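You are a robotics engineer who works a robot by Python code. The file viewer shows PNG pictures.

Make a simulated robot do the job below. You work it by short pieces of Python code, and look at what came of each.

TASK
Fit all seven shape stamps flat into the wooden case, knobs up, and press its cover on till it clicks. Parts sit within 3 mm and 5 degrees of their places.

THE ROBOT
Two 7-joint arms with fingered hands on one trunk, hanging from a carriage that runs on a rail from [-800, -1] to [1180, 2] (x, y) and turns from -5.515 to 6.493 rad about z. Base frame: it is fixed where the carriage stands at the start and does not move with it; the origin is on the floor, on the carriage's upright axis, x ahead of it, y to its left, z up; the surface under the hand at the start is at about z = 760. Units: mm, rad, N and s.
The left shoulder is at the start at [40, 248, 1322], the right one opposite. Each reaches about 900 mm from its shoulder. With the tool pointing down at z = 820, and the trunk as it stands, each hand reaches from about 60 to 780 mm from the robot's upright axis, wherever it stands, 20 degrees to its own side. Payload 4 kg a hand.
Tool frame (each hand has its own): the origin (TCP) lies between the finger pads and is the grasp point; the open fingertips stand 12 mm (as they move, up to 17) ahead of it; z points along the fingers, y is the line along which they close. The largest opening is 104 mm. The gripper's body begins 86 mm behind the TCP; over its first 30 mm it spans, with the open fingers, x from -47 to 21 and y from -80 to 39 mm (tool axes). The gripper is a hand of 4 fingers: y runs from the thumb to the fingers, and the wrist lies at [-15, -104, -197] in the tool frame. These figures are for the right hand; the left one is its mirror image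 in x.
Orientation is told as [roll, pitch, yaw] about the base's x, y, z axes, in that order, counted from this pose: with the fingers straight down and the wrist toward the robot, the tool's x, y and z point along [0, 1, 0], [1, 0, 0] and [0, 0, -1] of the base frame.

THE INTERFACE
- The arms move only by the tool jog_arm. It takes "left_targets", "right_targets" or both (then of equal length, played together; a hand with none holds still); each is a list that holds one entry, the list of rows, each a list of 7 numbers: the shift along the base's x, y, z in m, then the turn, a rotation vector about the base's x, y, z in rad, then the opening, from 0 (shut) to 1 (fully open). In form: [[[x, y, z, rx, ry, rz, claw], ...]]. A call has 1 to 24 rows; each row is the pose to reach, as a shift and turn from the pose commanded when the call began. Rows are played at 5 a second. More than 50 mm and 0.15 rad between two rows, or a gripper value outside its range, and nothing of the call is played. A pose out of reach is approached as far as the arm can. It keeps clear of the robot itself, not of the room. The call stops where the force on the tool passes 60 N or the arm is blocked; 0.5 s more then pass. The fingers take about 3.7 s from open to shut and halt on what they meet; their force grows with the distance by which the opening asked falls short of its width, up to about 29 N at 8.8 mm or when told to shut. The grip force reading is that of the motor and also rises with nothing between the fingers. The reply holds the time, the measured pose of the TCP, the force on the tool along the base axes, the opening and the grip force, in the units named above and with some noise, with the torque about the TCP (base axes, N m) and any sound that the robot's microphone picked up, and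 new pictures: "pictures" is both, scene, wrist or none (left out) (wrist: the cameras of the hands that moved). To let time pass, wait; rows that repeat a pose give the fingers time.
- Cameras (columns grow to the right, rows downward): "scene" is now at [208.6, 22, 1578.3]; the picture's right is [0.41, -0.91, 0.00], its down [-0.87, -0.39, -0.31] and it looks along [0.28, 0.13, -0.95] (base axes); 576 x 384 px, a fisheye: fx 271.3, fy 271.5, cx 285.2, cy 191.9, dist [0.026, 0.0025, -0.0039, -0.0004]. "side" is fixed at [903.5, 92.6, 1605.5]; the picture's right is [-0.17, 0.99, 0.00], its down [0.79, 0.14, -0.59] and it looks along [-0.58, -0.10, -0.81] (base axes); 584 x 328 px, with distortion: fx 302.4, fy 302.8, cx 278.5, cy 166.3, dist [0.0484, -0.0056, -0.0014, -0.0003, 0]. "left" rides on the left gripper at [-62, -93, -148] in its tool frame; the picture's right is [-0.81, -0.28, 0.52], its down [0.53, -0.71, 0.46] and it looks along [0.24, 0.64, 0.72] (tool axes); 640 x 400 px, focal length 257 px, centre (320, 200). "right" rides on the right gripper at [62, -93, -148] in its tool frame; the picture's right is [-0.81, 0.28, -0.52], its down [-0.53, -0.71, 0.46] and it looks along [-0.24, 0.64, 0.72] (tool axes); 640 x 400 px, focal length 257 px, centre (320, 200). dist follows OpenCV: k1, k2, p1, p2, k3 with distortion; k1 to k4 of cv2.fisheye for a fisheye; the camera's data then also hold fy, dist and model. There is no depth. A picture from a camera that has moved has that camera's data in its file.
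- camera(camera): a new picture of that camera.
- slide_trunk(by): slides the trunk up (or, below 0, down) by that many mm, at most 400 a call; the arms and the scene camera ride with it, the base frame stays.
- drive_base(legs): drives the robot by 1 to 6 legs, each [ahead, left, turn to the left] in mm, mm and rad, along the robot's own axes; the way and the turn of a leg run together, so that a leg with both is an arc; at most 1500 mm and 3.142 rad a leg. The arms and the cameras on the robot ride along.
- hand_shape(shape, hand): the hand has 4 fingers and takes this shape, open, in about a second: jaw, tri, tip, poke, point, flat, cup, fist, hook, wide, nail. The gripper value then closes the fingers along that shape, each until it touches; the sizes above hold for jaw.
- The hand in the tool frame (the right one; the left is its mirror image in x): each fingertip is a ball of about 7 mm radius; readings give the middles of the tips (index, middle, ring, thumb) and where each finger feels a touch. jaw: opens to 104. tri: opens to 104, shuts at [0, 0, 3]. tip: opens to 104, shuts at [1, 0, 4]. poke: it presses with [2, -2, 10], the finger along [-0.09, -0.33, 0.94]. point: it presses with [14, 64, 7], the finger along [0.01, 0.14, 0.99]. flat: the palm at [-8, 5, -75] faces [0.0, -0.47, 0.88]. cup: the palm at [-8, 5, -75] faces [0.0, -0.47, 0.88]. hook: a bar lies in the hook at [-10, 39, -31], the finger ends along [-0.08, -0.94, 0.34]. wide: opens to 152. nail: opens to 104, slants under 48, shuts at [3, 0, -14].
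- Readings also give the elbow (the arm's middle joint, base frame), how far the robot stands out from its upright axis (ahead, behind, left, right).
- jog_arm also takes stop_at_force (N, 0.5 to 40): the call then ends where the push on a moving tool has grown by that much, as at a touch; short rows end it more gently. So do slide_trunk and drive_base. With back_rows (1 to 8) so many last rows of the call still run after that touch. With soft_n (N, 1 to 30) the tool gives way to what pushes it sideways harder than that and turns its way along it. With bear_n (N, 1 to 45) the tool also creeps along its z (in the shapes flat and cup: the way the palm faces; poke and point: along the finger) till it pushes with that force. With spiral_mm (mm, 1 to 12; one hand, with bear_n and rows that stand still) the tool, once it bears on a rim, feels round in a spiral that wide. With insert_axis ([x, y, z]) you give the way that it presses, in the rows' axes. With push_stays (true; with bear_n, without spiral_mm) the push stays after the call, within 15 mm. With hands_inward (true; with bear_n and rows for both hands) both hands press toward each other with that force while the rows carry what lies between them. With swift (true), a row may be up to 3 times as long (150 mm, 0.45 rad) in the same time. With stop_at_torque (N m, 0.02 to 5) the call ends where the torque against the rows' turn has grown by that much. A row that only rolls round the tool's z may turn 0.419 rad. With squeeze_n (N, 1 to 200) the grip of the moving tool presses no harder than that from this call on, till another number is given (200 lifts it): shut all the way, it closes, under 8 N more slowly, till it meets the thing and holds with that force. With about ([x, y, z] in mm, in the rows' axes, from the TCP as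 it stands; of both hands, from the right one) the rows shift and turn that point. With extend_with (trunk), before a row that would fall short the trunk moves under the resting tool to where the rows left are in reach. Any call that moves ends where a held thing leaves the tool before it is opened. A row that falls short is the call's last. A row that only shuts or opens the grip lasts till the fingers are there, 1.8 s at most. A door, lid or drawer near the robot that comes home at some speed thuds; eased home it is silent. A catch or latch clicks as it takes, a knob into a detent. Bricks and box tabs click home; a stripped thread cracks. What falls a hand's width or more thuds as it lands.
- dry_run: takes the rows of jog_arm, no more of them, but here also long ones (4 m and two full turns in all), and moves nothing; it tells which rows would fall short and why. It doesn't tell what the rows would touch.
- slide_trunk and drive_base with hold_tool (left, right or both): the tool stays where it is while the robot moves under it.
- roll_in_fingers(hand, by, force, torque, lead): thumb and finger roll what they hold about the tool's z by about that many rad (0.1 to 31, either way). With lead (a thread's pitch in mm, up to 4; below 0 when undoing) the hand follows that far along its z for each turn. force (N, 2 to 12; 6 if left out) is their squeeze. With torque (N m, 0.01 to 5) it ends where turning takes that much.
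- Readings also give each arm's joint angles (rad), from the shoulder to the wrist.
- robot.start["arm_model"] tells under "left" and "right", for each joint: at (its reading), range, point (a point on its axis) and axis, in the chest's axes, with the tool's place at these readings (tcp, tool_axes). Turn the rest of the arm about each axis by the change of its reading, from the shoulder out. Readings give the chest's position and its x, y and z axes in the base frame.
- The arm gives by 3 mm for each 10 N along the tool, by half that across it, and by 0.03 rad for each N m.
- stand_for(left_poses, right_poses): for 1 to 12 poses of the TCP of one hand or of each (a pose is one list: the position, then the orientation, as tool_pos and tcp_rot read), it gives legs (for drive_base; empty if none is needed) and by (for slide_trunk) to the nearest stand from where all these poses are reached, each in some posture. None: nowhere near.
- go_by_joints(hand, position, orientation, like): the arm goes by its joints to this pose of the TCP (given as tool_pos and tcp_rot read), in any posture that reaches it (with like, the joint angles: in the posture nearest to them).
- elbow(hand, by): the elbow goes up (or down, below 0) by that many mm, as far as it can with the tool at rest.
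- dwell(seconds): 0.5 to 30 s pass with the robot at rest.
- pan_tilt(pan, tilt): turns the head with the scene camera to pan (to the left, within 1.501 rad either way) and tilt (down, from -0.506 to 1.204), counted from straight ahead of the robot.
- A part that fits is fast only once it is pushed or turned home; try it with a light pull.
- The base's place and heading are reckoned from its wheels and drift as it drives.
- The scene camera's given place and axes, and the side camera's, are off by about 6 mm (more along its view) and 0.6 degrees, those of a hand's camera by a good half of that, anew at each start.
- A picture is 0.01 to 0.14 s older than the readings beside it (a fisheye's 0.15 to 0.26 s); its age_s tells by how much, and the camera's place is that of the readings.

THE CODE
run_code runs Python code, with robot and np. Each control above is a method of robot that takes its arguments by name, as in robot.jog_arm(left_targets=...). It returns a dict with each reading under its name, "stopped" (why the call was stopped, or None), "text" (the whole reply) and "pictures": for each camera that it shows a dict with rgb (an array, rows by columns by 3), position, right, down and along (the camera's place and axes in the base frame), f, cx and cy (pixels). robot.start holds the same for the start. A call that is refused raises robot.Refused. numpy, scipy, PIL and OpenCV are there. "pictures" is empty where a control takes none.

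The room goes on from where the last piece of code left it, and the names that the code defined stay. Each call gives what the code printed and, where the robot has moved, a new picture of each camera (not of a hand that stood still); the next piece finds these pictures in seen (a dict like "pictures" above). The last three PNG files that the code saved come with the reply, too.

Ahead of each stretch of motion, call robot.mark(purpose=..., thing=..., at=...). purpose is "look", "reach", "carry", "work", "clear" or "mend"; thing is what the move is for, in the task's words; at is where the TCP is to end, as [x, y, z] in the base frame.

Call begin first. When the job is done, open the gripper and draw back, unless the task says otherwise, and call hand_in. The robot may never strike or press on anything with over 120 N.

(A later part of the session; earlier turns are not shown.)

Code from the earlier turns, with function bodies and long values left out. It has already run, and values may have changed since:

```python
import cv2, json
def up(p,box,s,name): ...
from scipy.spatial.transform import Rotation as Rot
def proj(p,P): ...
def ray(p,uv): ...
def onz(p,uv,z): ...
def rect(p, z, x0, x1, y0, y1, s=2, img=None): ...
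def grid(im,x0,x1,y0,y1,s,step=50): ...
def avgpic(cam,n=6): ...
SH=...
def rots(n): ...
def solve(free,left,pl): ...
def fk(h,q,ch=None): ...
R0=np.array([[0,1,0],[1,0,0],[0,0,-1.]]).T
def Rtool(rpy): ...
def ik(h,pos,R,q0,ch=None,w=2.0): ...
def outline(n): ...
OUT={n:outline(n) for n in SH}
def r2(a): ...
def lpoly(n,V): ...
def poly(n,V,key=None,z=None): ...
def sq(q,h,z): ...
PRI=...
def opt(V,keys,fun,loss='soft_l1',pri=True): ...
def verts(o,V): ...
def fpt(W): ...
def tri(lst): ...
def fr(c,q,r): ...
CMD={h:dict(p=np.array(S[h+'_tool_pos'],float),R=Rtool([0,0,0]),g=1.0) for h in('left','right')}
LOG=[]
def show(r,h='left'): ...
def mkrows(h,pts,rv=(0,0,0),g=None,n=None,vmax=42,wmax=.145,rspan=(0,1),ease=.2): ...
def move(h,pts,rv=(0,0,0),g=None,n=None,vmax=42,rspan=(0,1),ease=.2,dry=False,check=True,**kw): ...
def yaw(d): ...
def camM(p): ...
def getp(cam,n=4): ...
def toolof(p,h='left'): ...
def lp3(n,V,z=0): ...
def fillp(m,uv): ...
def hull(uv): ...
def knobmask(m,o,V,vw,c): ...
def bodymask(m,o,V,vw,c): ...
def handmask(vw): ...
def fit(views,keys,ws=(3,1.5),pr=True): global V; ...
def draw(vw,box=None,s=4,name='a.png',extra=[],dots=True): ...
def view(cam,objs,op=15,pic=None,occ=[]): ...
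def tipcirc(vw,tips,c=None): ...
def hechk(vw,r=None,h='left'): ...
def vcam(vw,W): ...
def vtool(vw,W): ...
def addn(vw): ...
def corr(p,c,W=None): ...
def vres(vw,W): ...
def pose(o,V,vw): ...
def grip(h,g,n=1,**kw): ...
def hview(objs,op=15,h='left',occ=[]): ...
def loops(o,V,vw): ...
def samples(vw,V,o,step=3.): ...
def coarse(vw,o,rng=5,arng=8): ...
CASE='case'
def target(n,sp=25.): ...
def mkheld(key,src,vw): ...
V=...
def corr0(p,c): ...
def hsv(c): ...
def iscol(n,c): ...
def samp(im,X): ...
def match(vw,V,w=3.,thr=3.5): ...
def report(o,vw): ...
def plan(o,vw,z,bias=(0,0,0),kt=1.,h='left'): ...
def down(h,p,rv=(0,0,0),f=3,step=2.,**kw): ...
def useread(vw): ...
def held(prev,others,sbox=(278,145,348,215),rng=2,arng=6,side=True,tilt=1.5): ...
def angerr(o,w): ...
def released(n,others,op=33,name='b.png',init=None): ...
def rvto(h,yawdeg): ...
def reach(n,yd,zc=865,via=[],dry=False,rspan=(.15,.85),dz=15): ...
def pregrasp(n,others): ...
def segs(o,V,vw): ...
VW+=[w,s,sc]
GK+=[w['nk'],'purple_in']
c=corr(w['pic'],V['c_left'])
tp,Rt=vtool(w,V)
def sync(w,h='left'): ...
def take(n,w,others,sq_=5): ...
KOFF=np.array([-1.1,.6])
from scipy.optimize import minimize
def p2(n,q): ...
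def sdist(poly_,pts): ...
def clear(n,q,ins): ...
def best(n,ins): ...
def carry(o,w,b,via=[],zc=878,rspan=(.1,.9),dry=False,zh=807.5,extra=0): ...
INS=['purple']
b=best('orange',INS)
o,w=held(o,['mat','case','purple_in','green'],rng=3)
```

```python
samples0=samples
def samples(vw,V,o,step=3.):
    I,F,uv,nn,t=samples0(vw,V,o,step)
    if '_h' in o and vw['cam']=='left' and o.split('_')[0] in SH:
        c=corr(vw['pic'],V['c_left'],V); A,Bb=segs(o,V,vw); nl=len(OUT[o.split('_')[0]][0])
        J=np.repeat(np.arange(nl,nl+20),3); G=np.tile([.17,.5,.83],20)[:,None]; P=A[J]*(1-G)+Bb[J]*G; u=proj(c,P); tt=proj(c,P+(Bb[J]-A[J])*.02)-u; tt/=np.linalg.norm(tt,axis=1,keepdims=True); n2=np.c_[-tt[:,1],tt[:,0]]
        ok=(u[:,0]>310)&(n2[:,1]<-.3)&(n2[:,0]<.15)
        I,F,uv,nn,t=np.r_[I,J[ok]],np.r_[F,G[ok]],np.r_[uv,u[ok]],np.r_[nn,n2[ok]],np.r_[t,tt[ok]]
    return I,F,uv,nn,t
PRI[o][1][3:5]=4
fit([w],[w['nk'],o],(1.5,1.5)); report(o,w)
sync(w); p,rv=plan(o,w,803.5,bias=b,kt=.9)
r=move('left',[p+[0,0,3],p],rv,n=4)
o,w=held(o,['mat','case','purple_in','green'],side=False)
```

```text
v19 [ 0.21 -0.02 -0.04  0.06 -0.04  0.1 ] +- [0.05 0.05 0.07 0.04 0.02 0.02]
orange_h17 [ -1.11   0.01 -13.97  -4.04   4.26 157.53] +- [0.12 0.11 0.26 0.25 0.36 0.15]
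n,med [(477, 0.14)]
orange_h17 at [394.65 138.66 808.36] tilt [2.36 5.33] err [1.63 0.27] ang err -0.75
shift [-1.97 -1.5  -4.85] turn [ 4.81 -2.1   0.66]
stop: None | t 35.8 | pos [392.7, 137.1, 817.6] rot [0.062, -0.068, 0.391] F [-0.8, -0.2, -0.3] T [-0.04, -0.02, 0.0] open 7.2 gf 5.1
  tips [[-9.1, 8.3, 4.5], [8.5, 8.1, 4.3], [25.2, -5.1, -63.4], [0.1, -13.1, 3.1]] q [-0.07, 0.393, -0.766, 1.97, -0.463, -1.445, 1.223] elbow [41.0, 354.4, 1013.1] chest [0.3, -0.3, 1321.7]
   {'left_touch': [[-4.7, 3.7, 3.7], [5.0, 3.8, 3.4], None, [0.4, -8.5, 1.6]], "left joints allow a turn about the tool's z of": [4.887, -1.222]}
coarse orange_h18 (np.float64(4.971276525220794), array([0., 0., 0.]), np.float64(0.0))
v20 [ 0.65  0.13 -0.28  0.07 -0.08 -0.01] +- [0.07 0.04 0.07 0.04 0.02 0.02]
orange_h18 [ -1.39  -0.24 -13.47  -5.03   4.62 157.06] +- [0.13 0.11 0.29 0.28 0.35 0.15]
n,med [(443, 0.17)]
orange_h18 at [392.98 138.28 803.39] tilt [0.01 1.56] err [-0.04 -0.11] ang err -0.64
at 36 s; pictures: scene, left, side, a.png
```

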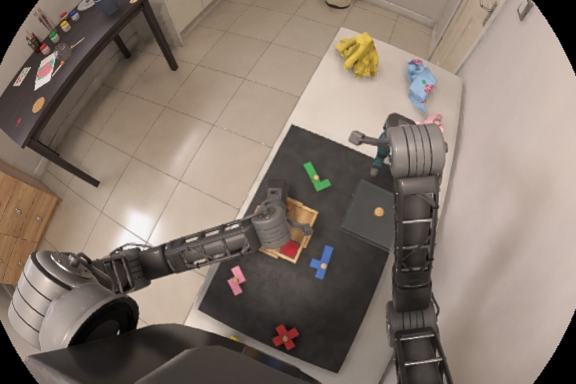

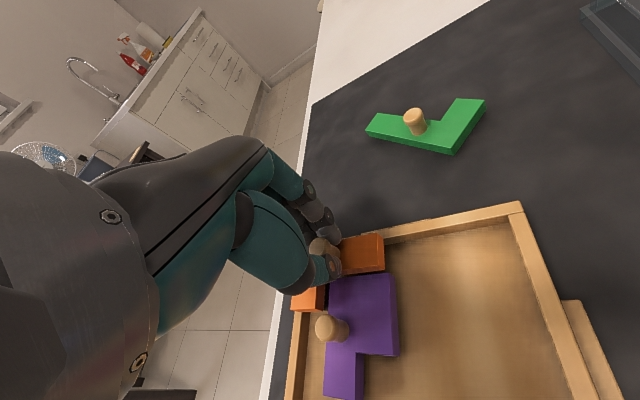

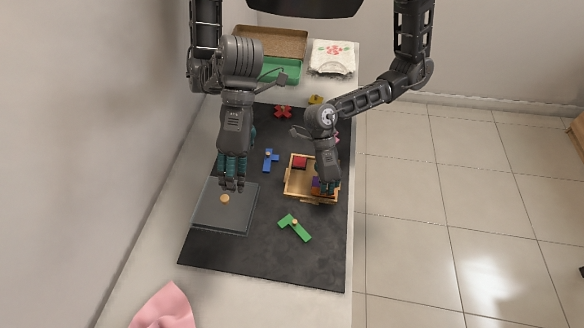

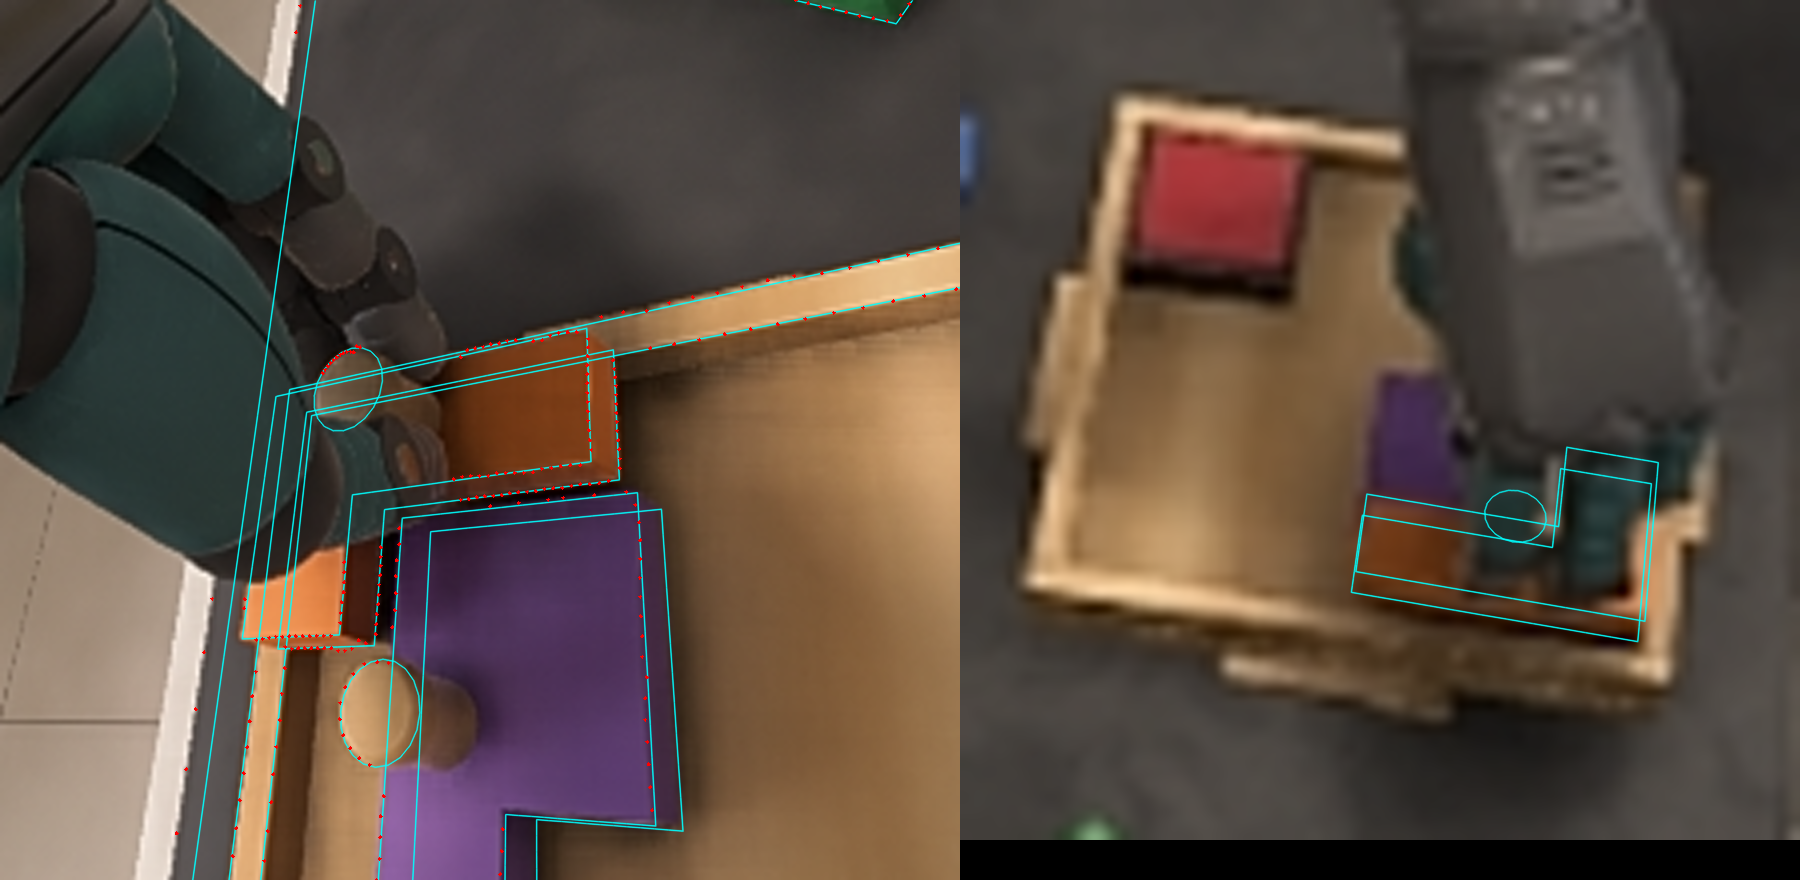

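```python
def insert(o,w,b,z=790.2,kt=.8,f=2.5):
    sync(w); c=CMD['left']; p,rv=plan(o,w,z,bias=b,kt=kt); d=p-c['p']; n=max(3,int(np.ceil(-d[2]/2.2)))
    rows=[[d[0]/1000*min(1,i/1.5),d[1]/1000*min(1,i/1.5),d[2]/1000*max(.3,i-.8)/(n-.8),*(rv*min(1,i/1.5)),0.] for i in range(1,n+1)]
    r=robot.jog_arm(left_targets=[[list(map(float,x)) for x in rows]],stop_at_force=f); LOG.append(r); show(r); return r
r=insert(o,w,b)
o,w=held(o,['mat','case','purple_in','green'],side=False)
```

```text
shift [  0.22  -0.24 -13.2 ] turn [ 1.25 -0.    0.66]
stop: None | t 37.7 | pos [392.7, 137.7, 803.6] rot [0.078, -0.078, 0.395] F [0.1, -0.9, -0.3] T [-0.02, 0.03, -0.01] open 6.0 gf 2.9
  tips [[-9.1, 8.3, 4.5], [8.5, 8.1, 4.3], [25.2, -5.1, -63.4], [-0.7, -12.9, 2.9]] q [-0.068, 0.374, -0.778, 1.923, -0.494, -1.435, 1.243] elbow [39.1, 348.2, 1007.7] chest [0.4, -0.4, 1321.7]
   {'left_touch': [[-4.9, 3.3, 3.6], [5.7, 3.8, 3.1], None, [-0.4, -8.0, 2.5]], "left joints allow a turn about the tool's z of": [4.887, -1.222]}
coarse orange_h19 (np.float64(4.1632653819242496), array([0., 0., 0.]), np.float64(2.0))
v21 [ 0.51  0.05 -0.09  0.18 -0.03  0.01] +- [0.06 0.03 0.06 0.04 0.02 0.02]
orange_h19 [ -1.03  -0.2  -13.2   -3.43   2.51 158.84] +- [0.14 0.11 0.27 0.34 0.44 0.17]
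n,med [(420, 0.17)]
orange_h19 at [393.01 137.87 790.55] tilt [-1.38 -1.88] err [-0.02 -0.52] ang err 1.58
at 38 s; pictures: scene, left, side, a.png
```

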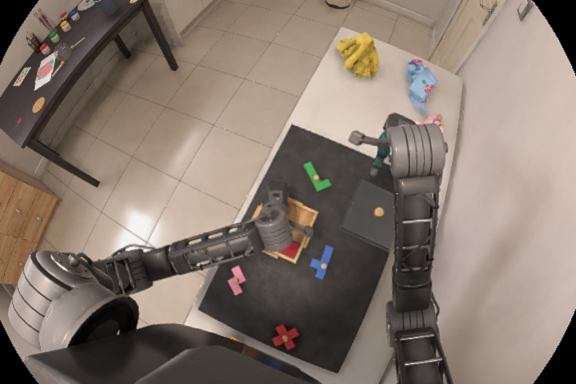

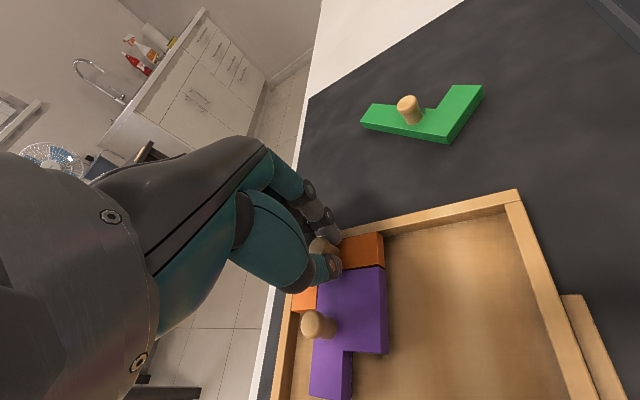

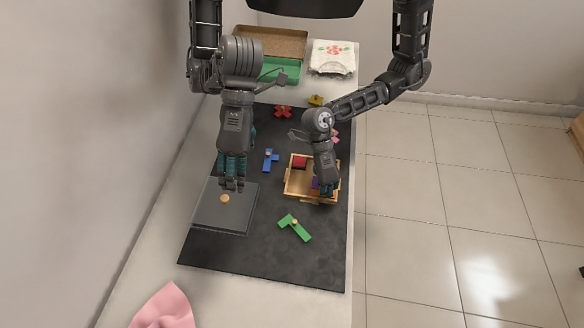

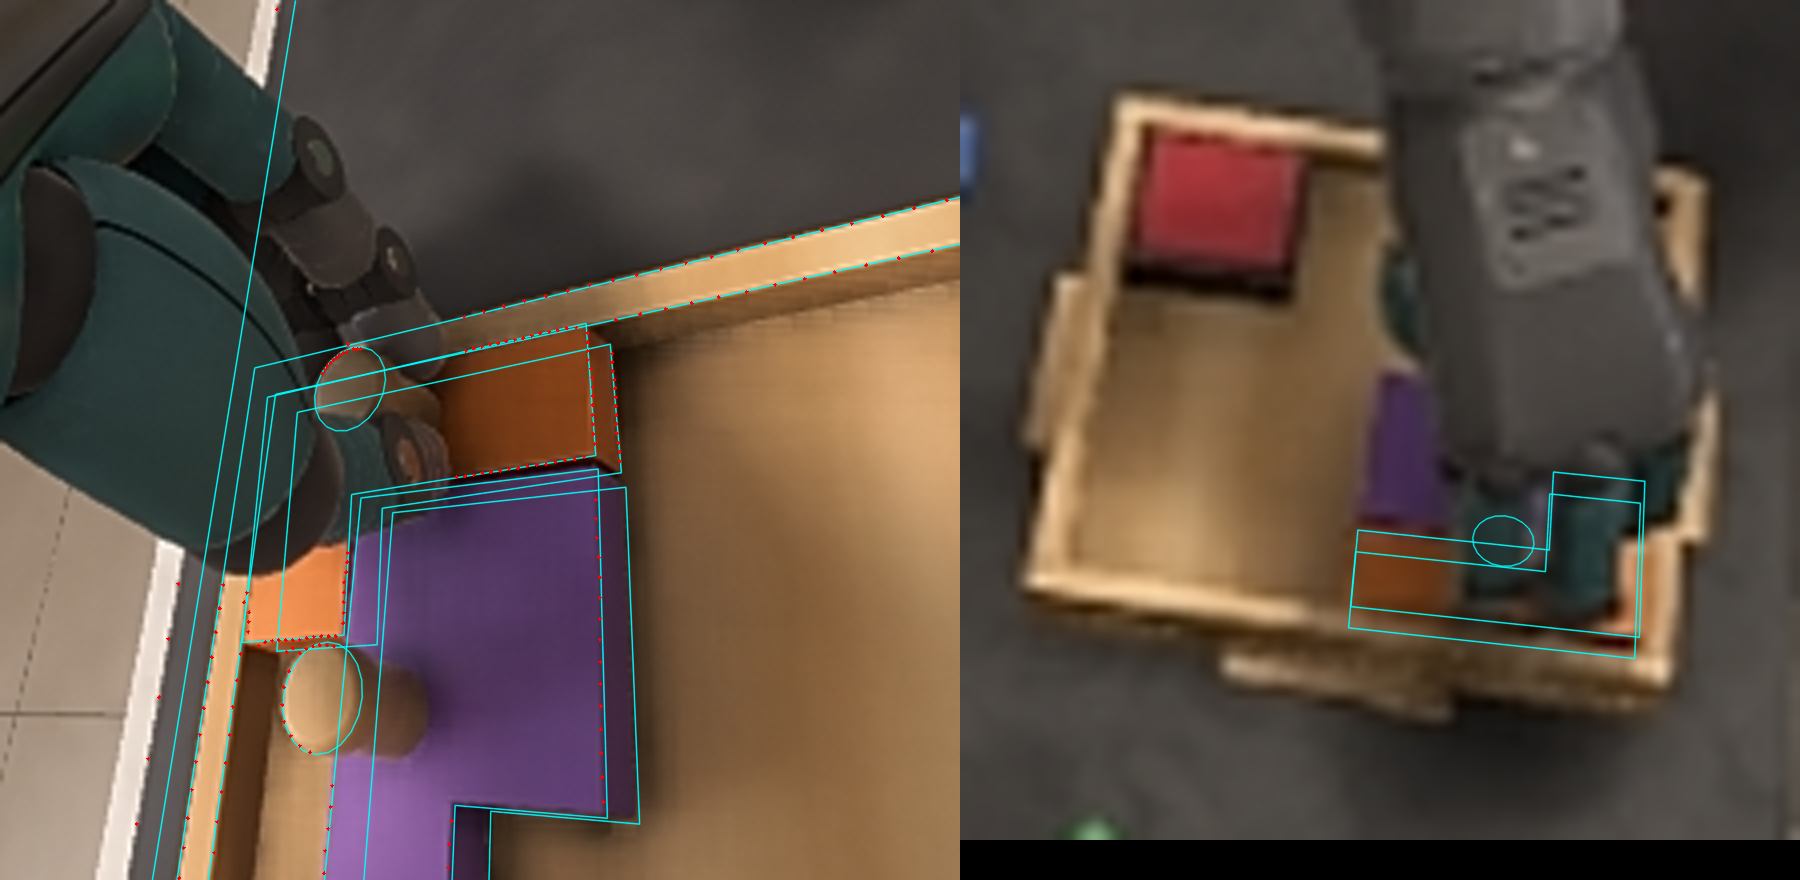

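```python
def letgo(n,d=(0,0,0),da=0,g=.29):
    robot.mark(purpose='clear',thing=n+' stamp',at=[round(float(x),1) for x in np.r_[target(n)[:2],850]])
    row=[*(np.array(d)/1000),*yaw(da)]; rows=([row+[0]]*2 if np.any(row) else [])+[row+[g]]
    r=robot.jog_arm(left_targets=[[list(map(float,x)) for x in rows]]); LOG.append(r); show(r); CMD['left']['g']=g; return r
r=letgo('orange',(1.0,1.5,-.3),-1.2)
w=released('orange',['mat','case','purple_in','green']); sync(w)
```

```text
stop: None | t 39.6 | pos [393.8, 138.7, 804.1] rot [0.078, -0.077, 0.379] F [0.6, 0.2, 0.3] T [0.03, 0.0, 0.05] open 30.9 gf 0.0
  tips [[-9.1, 22.0, 4.2], [8.5, 22.2, 3.8], [25.0, -6.7, -55.8], [0.5, -23.6, 2.6]] q [-0.066, 0.386, -0.777, 1.925, -0.482, -1.421, 1.232] elbow [40.9, 348.5, 1012.9] chest [0.3, -0.4, 1321.7]
   {'left_mean force': [-0.09, -0.06, 0.4], 'right_mean force': [0.12, 0.02, -0.1], "left joints allow a turn about the tool's z of": [4.887, -1.222]}
coarse orange_in (np.float64(4.138598890205158), array([1. , 0.5, 0. ]), np.float64(0.0))
v22 [ 0.62  0.2  -0.53 -0.03  0.   -0.05] +- [0.07 0.03 0.06 0.04 0.02 0.02]
orange_in [393.78 139.18 181.01] +- [0.2  0.12 0.42]
n,med [(300, 0.11), (9, 0.24)]
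orange_in at [393.78 139.18 789.78] tilt [0. 0.] err [0.76 0.8 ] ang err 0.92
at 40 s; pictures: scene, left, side, b.png
```

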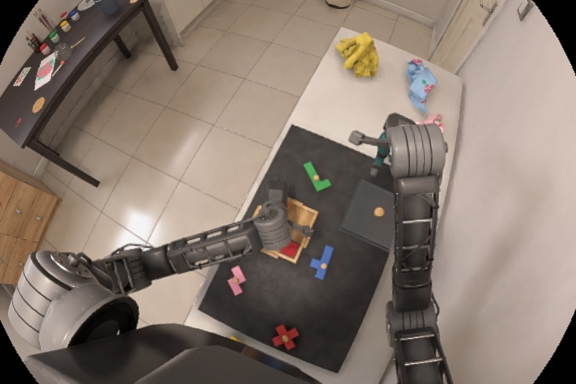

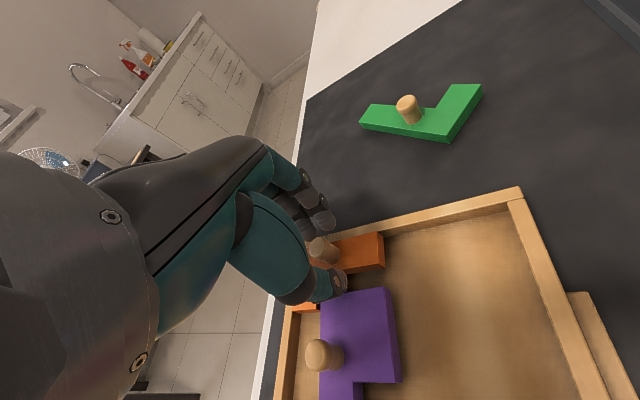

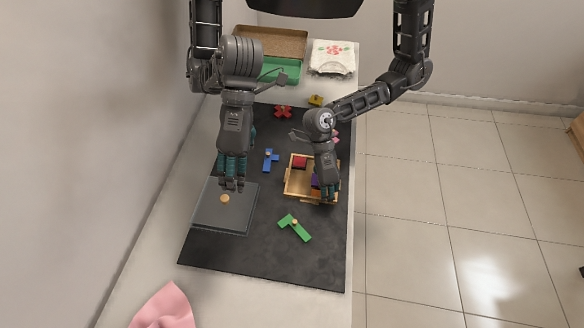

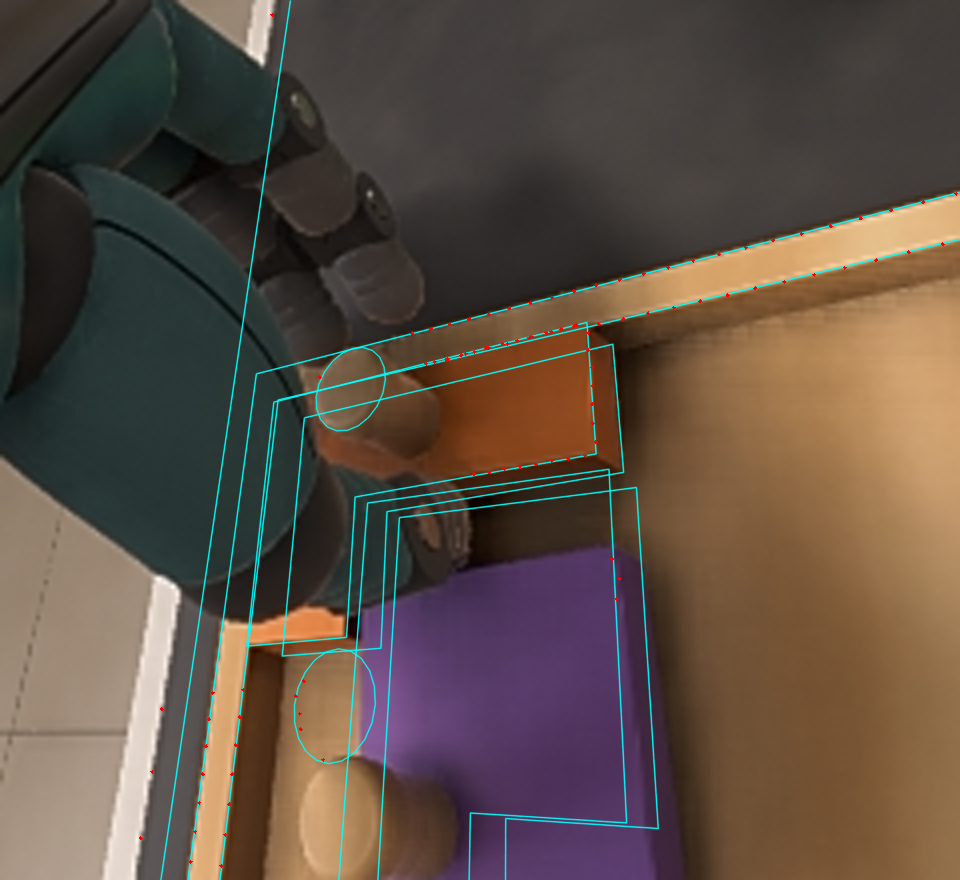

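```python
V['purple_in']=V['purple_in']+[-12,-4,0]; coarse(w,'purple_in',6,10); fit([w],[w['nk'],'purple_in','orange_in'],(2,1.5)); report('purple_in',w); report('orange_in',w); sync(w)
INS=['purple','orange']; print({k:round(float(v.min()),2) for k,v in clear('green',target('green'),INS).items()})
PITCH=-3.
def Rg(yd,pitch=None): return Rot.from_euler('z',yd,degrees=True).as_matrix()@Rot.from_euler('y',PITCH if pitch is None else pitch,degrees=True).as_matrix()
KC=np.array([-.8,.6,-3.])   # knob axis at the contacts, hand frame
def reach(n,yd,zc=865,via=[],dry=False,rspan=(.15,.85),dz=16.7,key=None,ztop=None,purpose='reach',g=.3):
    q=V[key or n]; p=np.r_[q[:2]-(Rg(yd)@KC)[:2],(ztop or V['zt'][0])+dz]; c=CMD['left']['p']
    if not dry: robot.mark(purpose=purpose,thing=n+' stamp',at=[round(float(x),1) for x in p])
    rv=Rot.from_matrix(Rg(yd)@R0@CMD['left']['R'].T).as_rotvec()
    return move('left',[(c[0],c[1],zc-25),(c[0],c[1],zc)]+via+[(p[0],p[1],zc),(p[0],p[1],zc-30),p],rv,g=g,vmax=36,rspan=rspan,ease=.28,dry=dry)
def take(n,w,others,sq_=5,tol=1.2):
    sync(w); q=V[n+'_h0']; t,R=pose(n+'_h0',V,w); tp,Rt=vtool(w,V); d=np.r_[(t-(tp+Rt@R0.T@KC))[:2],0]; print('in hand',q,'fix',d); g=CMD['left']['g']
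    if np.linalg.norm(d)>tol:
        rows=[[*(d/1000),0,0,0,g],[*(d/1000),0,0,0,0],[*(d/1000),0,0,0,0]]; CMD['left']['p']+=d; q[:3]-=(Rt@R0.T).T@d
    else: rows=[[0,0,0,0,0,0,0]]*2
    r=robot.jog_arm(left_targets=[[list(map(float,x)) for x in rows]],squeeze_n=sq_); LOG.append(r); show(r); CMD['left']['g']=0
    return held(n+'_h0',others,tilt=.7,side=False)
def mkheld(key,src,vw):
    t,R=pose(src,V,vw); tp,Rt=vtool(vw,V); Rw=Rt@R0.T; Rl=Rw.T@R; rv=np.cross([0,0,1],Rl[:,2]); Rz=Rot.from_rotvec(rv).as_matrix().T@Rl
    V[key]=np.r_[Rw.T@(t-tp),np.degrees(rv[:2]),np.degrees(np.arctan2(Rz[1,0],Rz[0,0]))]; PRI[key]=(V[key].copy(),np.array([2,2,1,3,3,5.]))
r=reach('green',20,zc=852)
w=pregrasp('green',['mat','case'])
```

```text
coarse purple_in (np.float64(4.702441289242969), array([-2.5,  1. ,  0. ]), np.float64(4.0))
v22 [ 0.66  0.19 -0.57 -0.02 -0.   -0.04] +- [0.07 0.03 0.06 0.04 0.02 0.02]
purple_in [328.49 134.19 183.48] +- [0.1  0.08 0.16]
orange_in [393.79 139.13 181.07] +- [0.2  0.13 0.42]
n,med [(342, 0.11)]
purple_in at [328.49 134.19 789.78] tilt [0. 0.] err [-14.53  -4.12] ang err 3.40
orange_in at [393.79 139.13 789.78] tilt [0. 0.] err [0.76 0.75] ang err 0.98
{'wall': 1.24, 'purple': 3.52, 'orange': 1.22, 'pad': 50.83}
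stop: None | t 41.7 | pos [509.2, 65.2, 798.7] rot [0.003, -0.049, 0.346] F [-0.7, 0.3, -0.1] T [-0.01, -0.01, -0.01] open 30.7 gf 0.0
  tips [[-9.3, 23.0, 4.7], [8.5, 22.2, 3.8], [24.9, -7.2, -55.1], [-0.1, -22.5, 3.3]] q [0.258, 0.182, -0.819, 1.538, -0.335, -1.312, 1.22] elbow [143.5, 284.9, 1015.1] chest [0.3, -0.5, 1321.7]
   {"left joints allow a turn about the tool's z of": [3.491, -0.873]}
v23 [-0.18  0.03 -0.15 -0.    0.    0.02] +- [0.31 0.31 0.2  0.05 0.06 0.07]
green_g [507.97  65.42 -40.89] +- [0.27 0.27 0.14]
n,med [(95, 0.09)]
was [508.02  65.69 -40.81] in hand [ -1.7    0.5  -16.22  -0.08   2.79 -60.73]
at 42 s; pictures: scene, left, side, b.png
```

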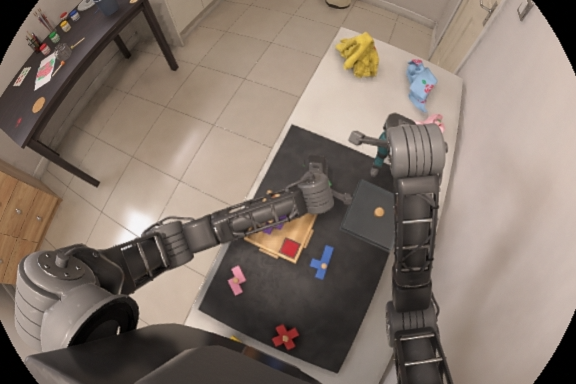

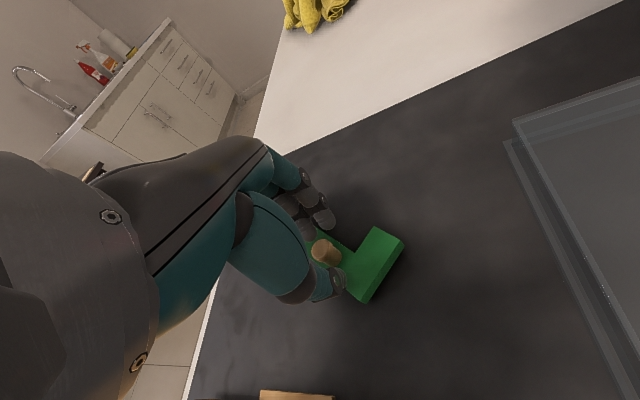

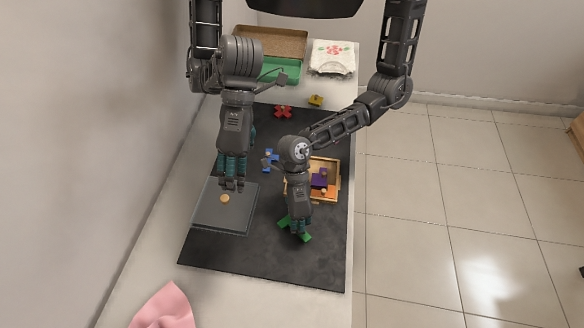

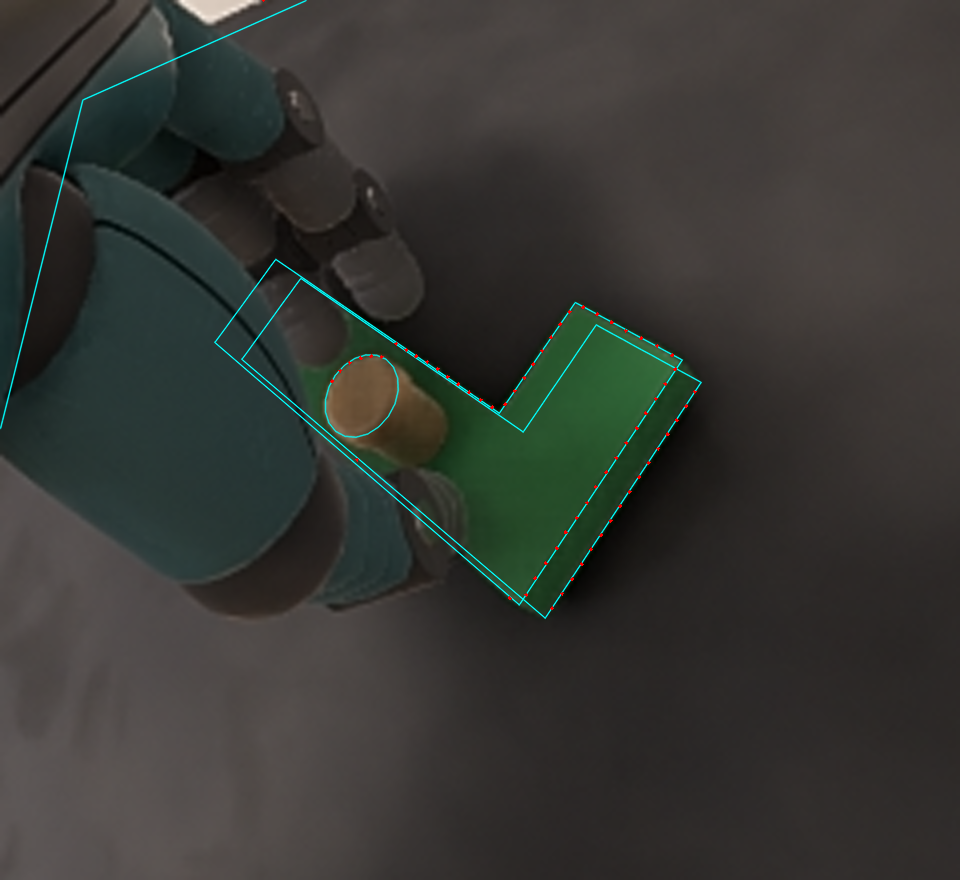

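```python
wG=w
o,w=take('green',w,['mat','case'])
assert sum(t is not None for t in LOG[-1]['left_touch'])==3
b=best('green',INS)
r=carry(o,w,b,zc=864,zh=810)
o,w=held(o,['mat','case','purple_in','orange_in','blue'],rng=3,tilt=4)
```

```text
in hand [ -1.7    0.5  -16.22  -0.08   2.79 -60.73] fix [-0.21 -0.16  0.  ]
stop: None | t 43.6 | pos [509.0, 65.7, 798.7] rot [0.003, -0.049, 0.347] F [-1.0, -0.9, -0.1] T [0.0, -0.01, -0.02] open 6.1 gf 4.6
  tips [[-8.0, 10.3, 3.2], [9.0, 9.4, 4.0], [25.2, -5.7, -61.3], [-0.6, -12.7, 3.3]] q [0.258, 0.182, -0.819, 1.538, -0.335, -1.312, 1.22] elbow [143.5, 284.9, 1015.1] chest [0.3, -0.4, 1321.7]
   {'left_mean force': [0.04, 0.14, -0.01], 'left_touch': [[-5.4, 6.3, 1.7], [5.0, 4.7, 3.5], None, [0.8, -7.2, 2.0]], 'right_mean force': [-0.07, -0.11, 0.04], "left joints allow a turn about the tool's z of": [3.491, -0.873]}
coarse green_h20 (np.float64(4.246790316377456), array([2., 1., 0.]), np.float64(2.0))
v24 [-0.13  0.03 -0.13 -0.01  0.01  0.01] +- [0.39 0.4  0.25 0.05 0.07 0.07]
green_h20 [ -0.06  -0.05 -14.71  -1.22   3.92 -59.96] +- [0.15 0.09 0.23 0.4  0.34 0.26]
n,med [(142, 0.08)]
green_h20 at [509.53  65.8  783.89] tilt [0.68 1.44] err [216.55 -97.44] ang err 49.80
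best bias [-0.09 -0.25  0.07] {'wall': 1.16, 'purple': 3.35, 'orange': 1.33, 'pad': 50.54}
shift [-216.56   97.74   26.11] turn [  0.     0.   -49.73]
stop: None | t 46.5 | pos [291.3, 161.9, 825.1] rot [-0.005, -0.051, -0.523] F [0.4, 0.8, 0.2] T [-0.01, -0.01, -0.04] open 6.0 gf 5.3
  tips [[-8.4, 9.8, 4.0], [9.0, 9.4, 4.0], [25.8, -4.9, -64.7], [-0.6, -12.7, 3.3]] q [-0.166, 1.047, -0.866, 2.26, -0.051, -0.742, 0.831] elbow [30.3, 518.4, 1138.0] chest [0.3, -0.4, 1322.0]
   {'left_touch': [[-4.8, 6.2, 2.5], [5.2, 5.1, 2.7], None, [0.2, -7.0, 2.3]], "left joints allow a turn about the tool's z of": [4.712, -2.269]}
coarse green_h21 (np.float64(4.963093516886014), array([-0.5,  0.5,  0. ]), np.float64(1.0))
v25 [ 0.19  0.64 -0.48  0.05 -0.03 -0.04] +- [0.06 0.06 0.1  0.03 0.02 0.02]
green_h21 [ -0.07   0.33 -14.64   0.35   2.75 -59.38] +- [0.13 0.07 0.22 0.36 0.36 0.2 ]
n,med [(520, 0.11), (29, 0.13)]
green_h21 at [292.23 162.74 810.29] tilt [-0.19 -0.02] err [-0.76 -0.49] ang err 0.50
at 46 s; pictures: scene, left, side, a.png
```

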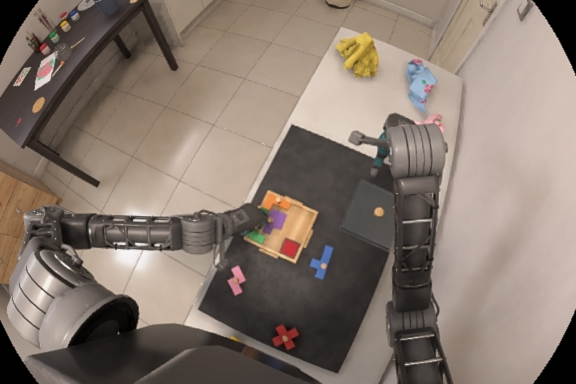

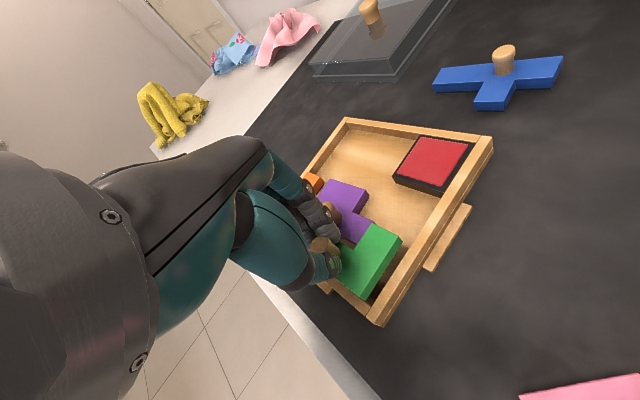

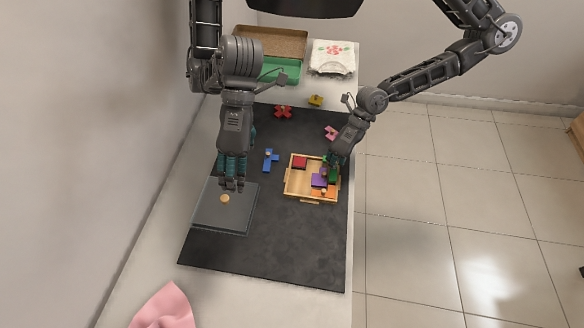

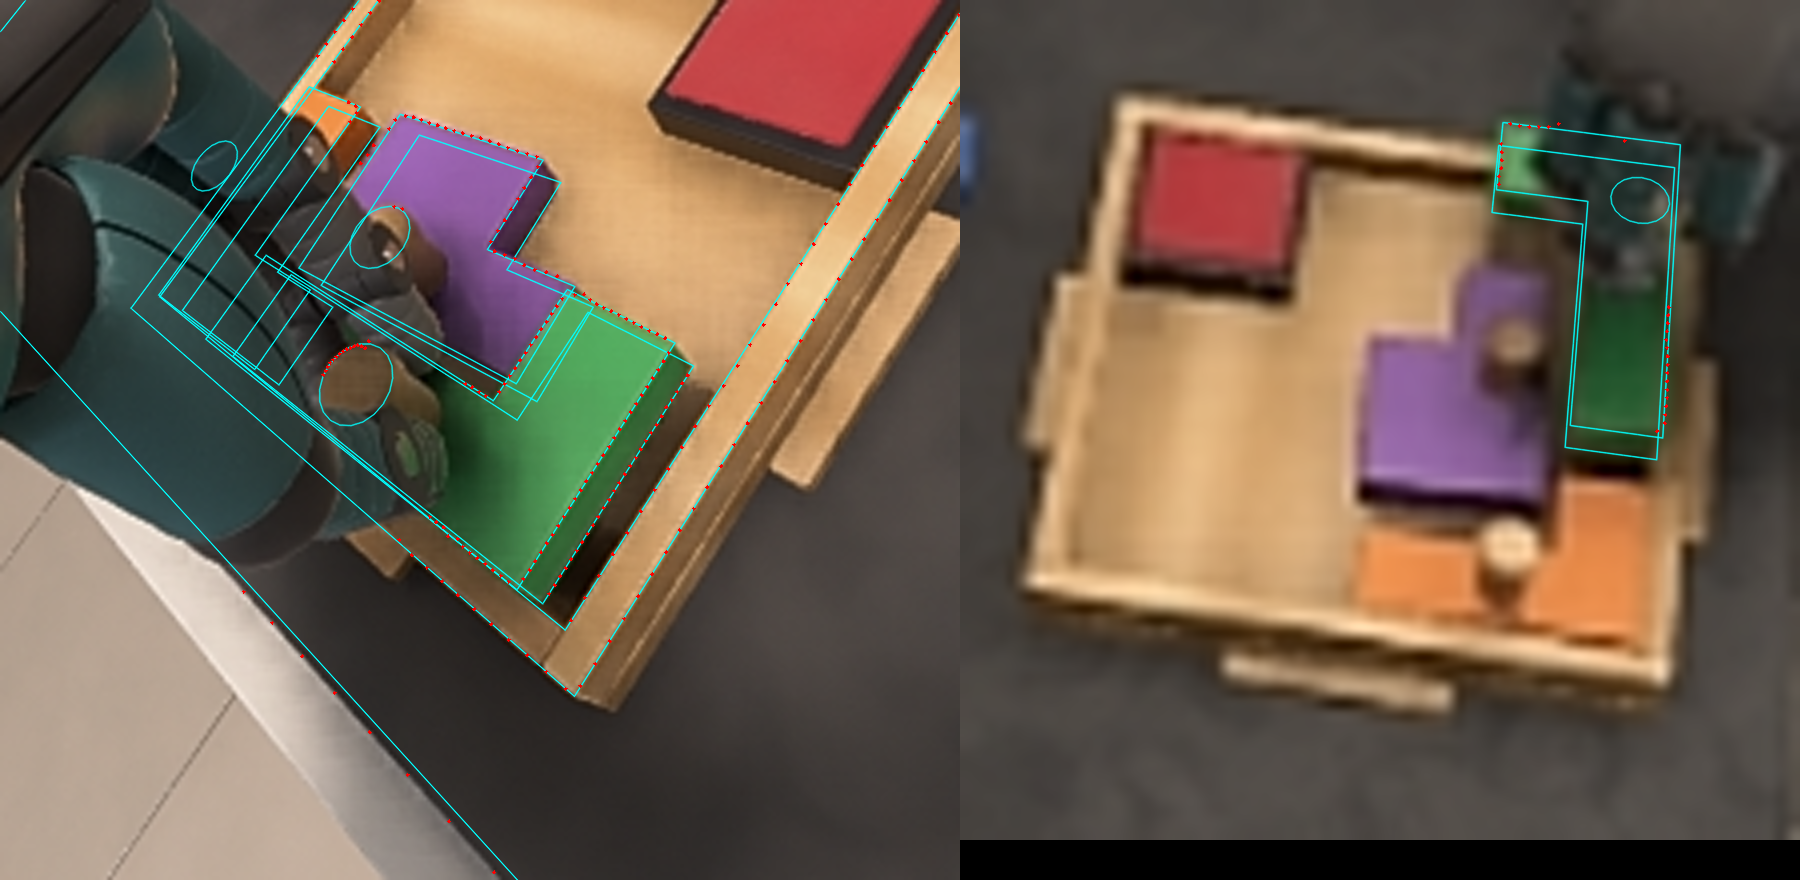

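```python
wGh=w
r=insert(o,w,np.array([0,-.9,0]))
o,w=held(o,['mat','case','purple_in','orange_in','blue'])
```

```text
shift [  0.8   -0.4  -20.09] turn [-0.02  0.15 -0.5 ]
stop: None | t 48.8 | pos [292.2, 162.4, 805.5] rot [-0.003, -0.052, -0.53] F [-0.7, 0.0, 0.8] T [-0.04, 0.01, 0.02] open 6.0 gf 4.9
  tips [[-8.0, 10.1, 4.3], [9.0, 9.4, 4.0], [25.8, -4.9, -64.7], [-1.3, -11.9, 3.2]] q [-0.168, 1.012, -0.878, 2.196, -0.072, -0.702, 0.819] elbow [23.8, 511.9, 1127.2] chest [0.3, -0.4, 1321.9]
   {'left_touch': [[-5.1, 5.7, 2.6], [4.3, 5.5, 3.1], None, [0.1, -6.0, 1.5]], "left joints allow a turn about the tool's z of": [4.712, -2.269]}
coarse green_h22 (np.float64(4.886771740511273), array([0., 0., 0.]), np.float64(1.0))
v26 [-0.15  0.01 -0.4   0.02  0.   -0.07] +- [0.07 0.05 0.09 0.03 0.02 0.02]
green_h22 [ -0.58   0.13 -14.17   0.47   4.38 -58.02] +- [0.18 0.09 0.23 0.37 0.42 0.24]
n,med [(475, 0.13), (27, 0.24)]
green_h22 at [292.37 162.2  790.66] tilt [ 1.15 -0.99] err [-0.61 -1.04] ang err 1.41
at 49 s; pictures: scene, left, side, a.png
```

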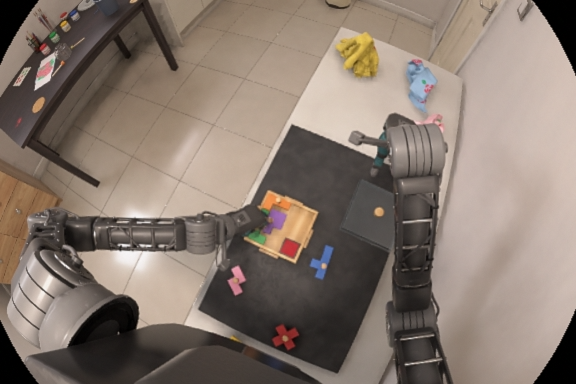

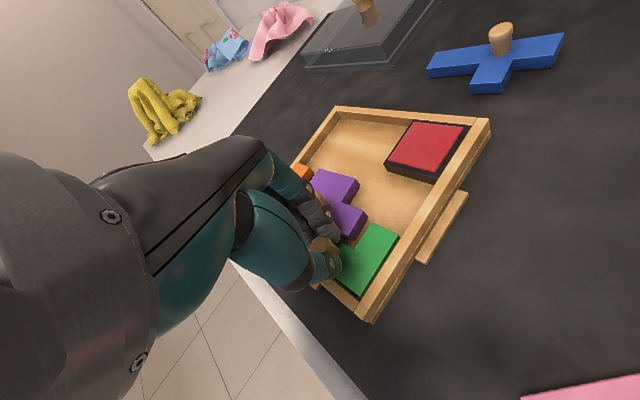

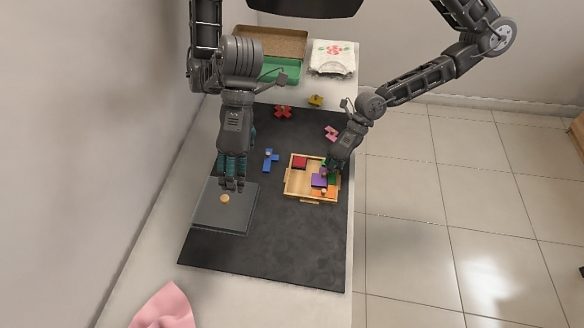

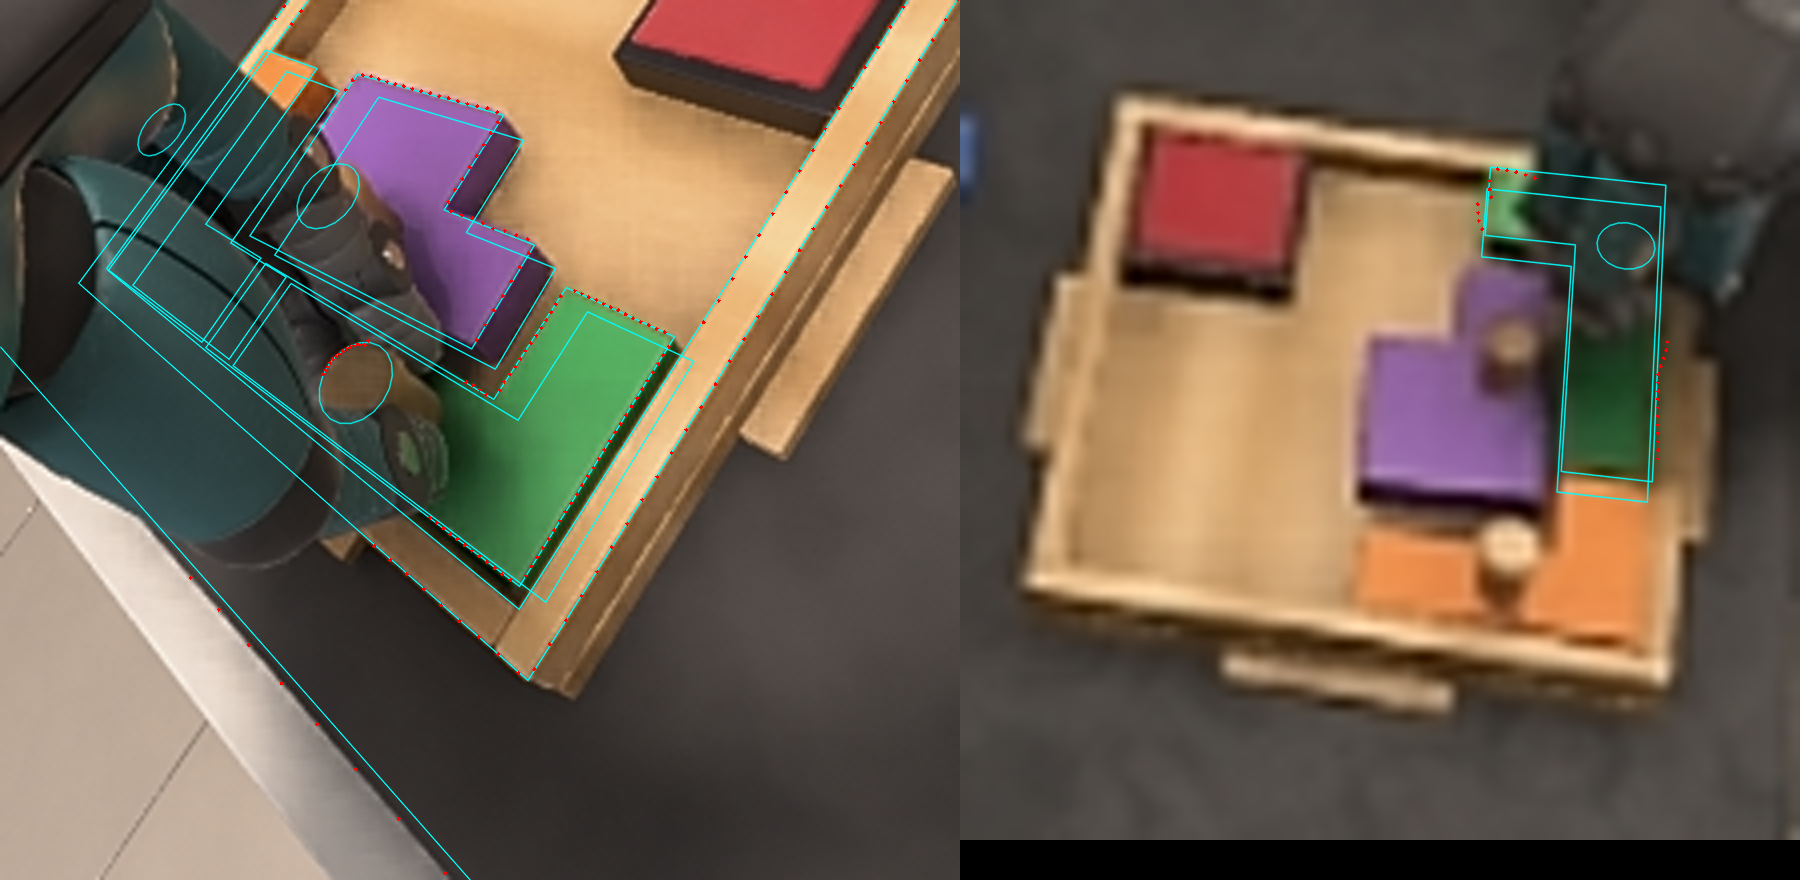

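```python
r=letgo('green',(-.7,2.4,0),-1.2,g=.22)
w=released('green',['mat','case','purple_in','orange_in','blue'],name='a.png'); fit([w],[w['nk'],'purple_in','green_in'],(3,1.5)); sync(w)
INS=['purple','orange','green']
r=reach('purple',-65,zc=848,key='purple_in',ztop=V['zi'][0],purpose='mend',g=.26,rspan=(.1,.9))
def pregrasp(n,others,key=None):
    key=key or n; k=key+'_g'; V[k]=V[key].copy(); PRI[k]=(V[key].copy(),np.array([.7,.7,.5]))
    w=hview(others,35,occ=[k]); fit([w],[w['nk']],(3,1.5),pr=False); w['objs'].append(k); w['occ']=[]
    fit([w],[w['nk'],k],(2,1.5)); mkheld(n+'_h0',k,w); print('was',V[key],'in hand',V[n+'_h0']); draw(w,(230,150,470,370),4,'b.png'); return w
w=pregrasp('purple',['mat','case','green_in','blue','pink'],'purple_in')
```

```text
stop: None | t 50.4 | pos [291.8, 164.7, 804.5] rot [-0.003, -0.052, -0.548] F [-0.3, -0.4, 0.1] T [0.01, 0.04, 0.0] open 22.0 gf 0.1
  tips [[-8.4, 18.1, 4.4], [8.7, 18.9, 3.8], [24.8, -6.7, -56.2], [-1.0, -20.0, 2.8]] q [-0.159, 1.026, -0.883, 2.194, -0.056, -0.684, 0.806] elbow [29.2, 511.2, 1132.0] chest [0.3, -0.4, 1321.9]
   {'left_mean force': [-0.04, -0.2, -0.23], 'right_mean force': [0.08, -0.06, 0.01], "left joints allow a turn about the tool's z of": [4.712, -2.443]}
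coarse green_in (np.float64(5.448123793847101), array([-2.,  1.,  0.]), np.float64(0.0))
v27 [ 0.12  0.31  0.06 -0.    0.04 -0.07] +- [0.07 0.06 0.1  0.03 0.02 0.02]
green_in [291.07 164.26 -90.01] +- [0.09 0.1  0.19]
n,med [(430, 0.13), (13, 0.16)]
green_in at [291.07 164.26 789.78] tilt [0. 0.] err [-1.91  1.02] ang err -0.09
v27 [ 0.1   0.15  0.2   0.06  0.02 -0.06] +- [0.07 0.07 0.1  0.03 0.02 0.02]
purple_in [328.79 133.7  183.83] +- [0.11 0.09 0.16]
green_in [291.12 164.08 -90.01] +- [0.09 0.11 0.21]
n,med [(431, 0.11)]
stop: None | t 52.3 | pos [328.5, 131.7, 806.8] rot [0.001, -0.047, -1.133] F [0.0, 0.5, 0.1] T [-0.06, 0.02, -0.02] open 25.2 gf 0.0
  tips [[-9.5, 20.1, 3.9], [8.9, 19.6, 4.1], [24.8, -6.7, -56.2], [0.2, -22.6, 2.5]] q [0.382, 1.028, -1.25, 2.025, 0.787, -0.51, -0.124] elbow [120.1, 510.8, 1145.7] chest [0.3, -0.4, 1322.0]
   {"left joints allow a turn about the tool's z of": [4.014, -2.793]}
v28 [ 0.18  0.56 -0.46  0.05 -0.08  0.07] +- [0.03 0.04 0.08 0.02 0.03 0.02]
purple_in_g [328.5  133.46 183.72] +- [0.09 0.11 0.21]
n,med [(401, 0.16)]
was [328.79 133.7  183.83] in hand [  -1.95    0.56  -15.78   -0.21    2.69 -111.49]
at 52 s; pictures: scene, left, side, a.png, b.png
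```

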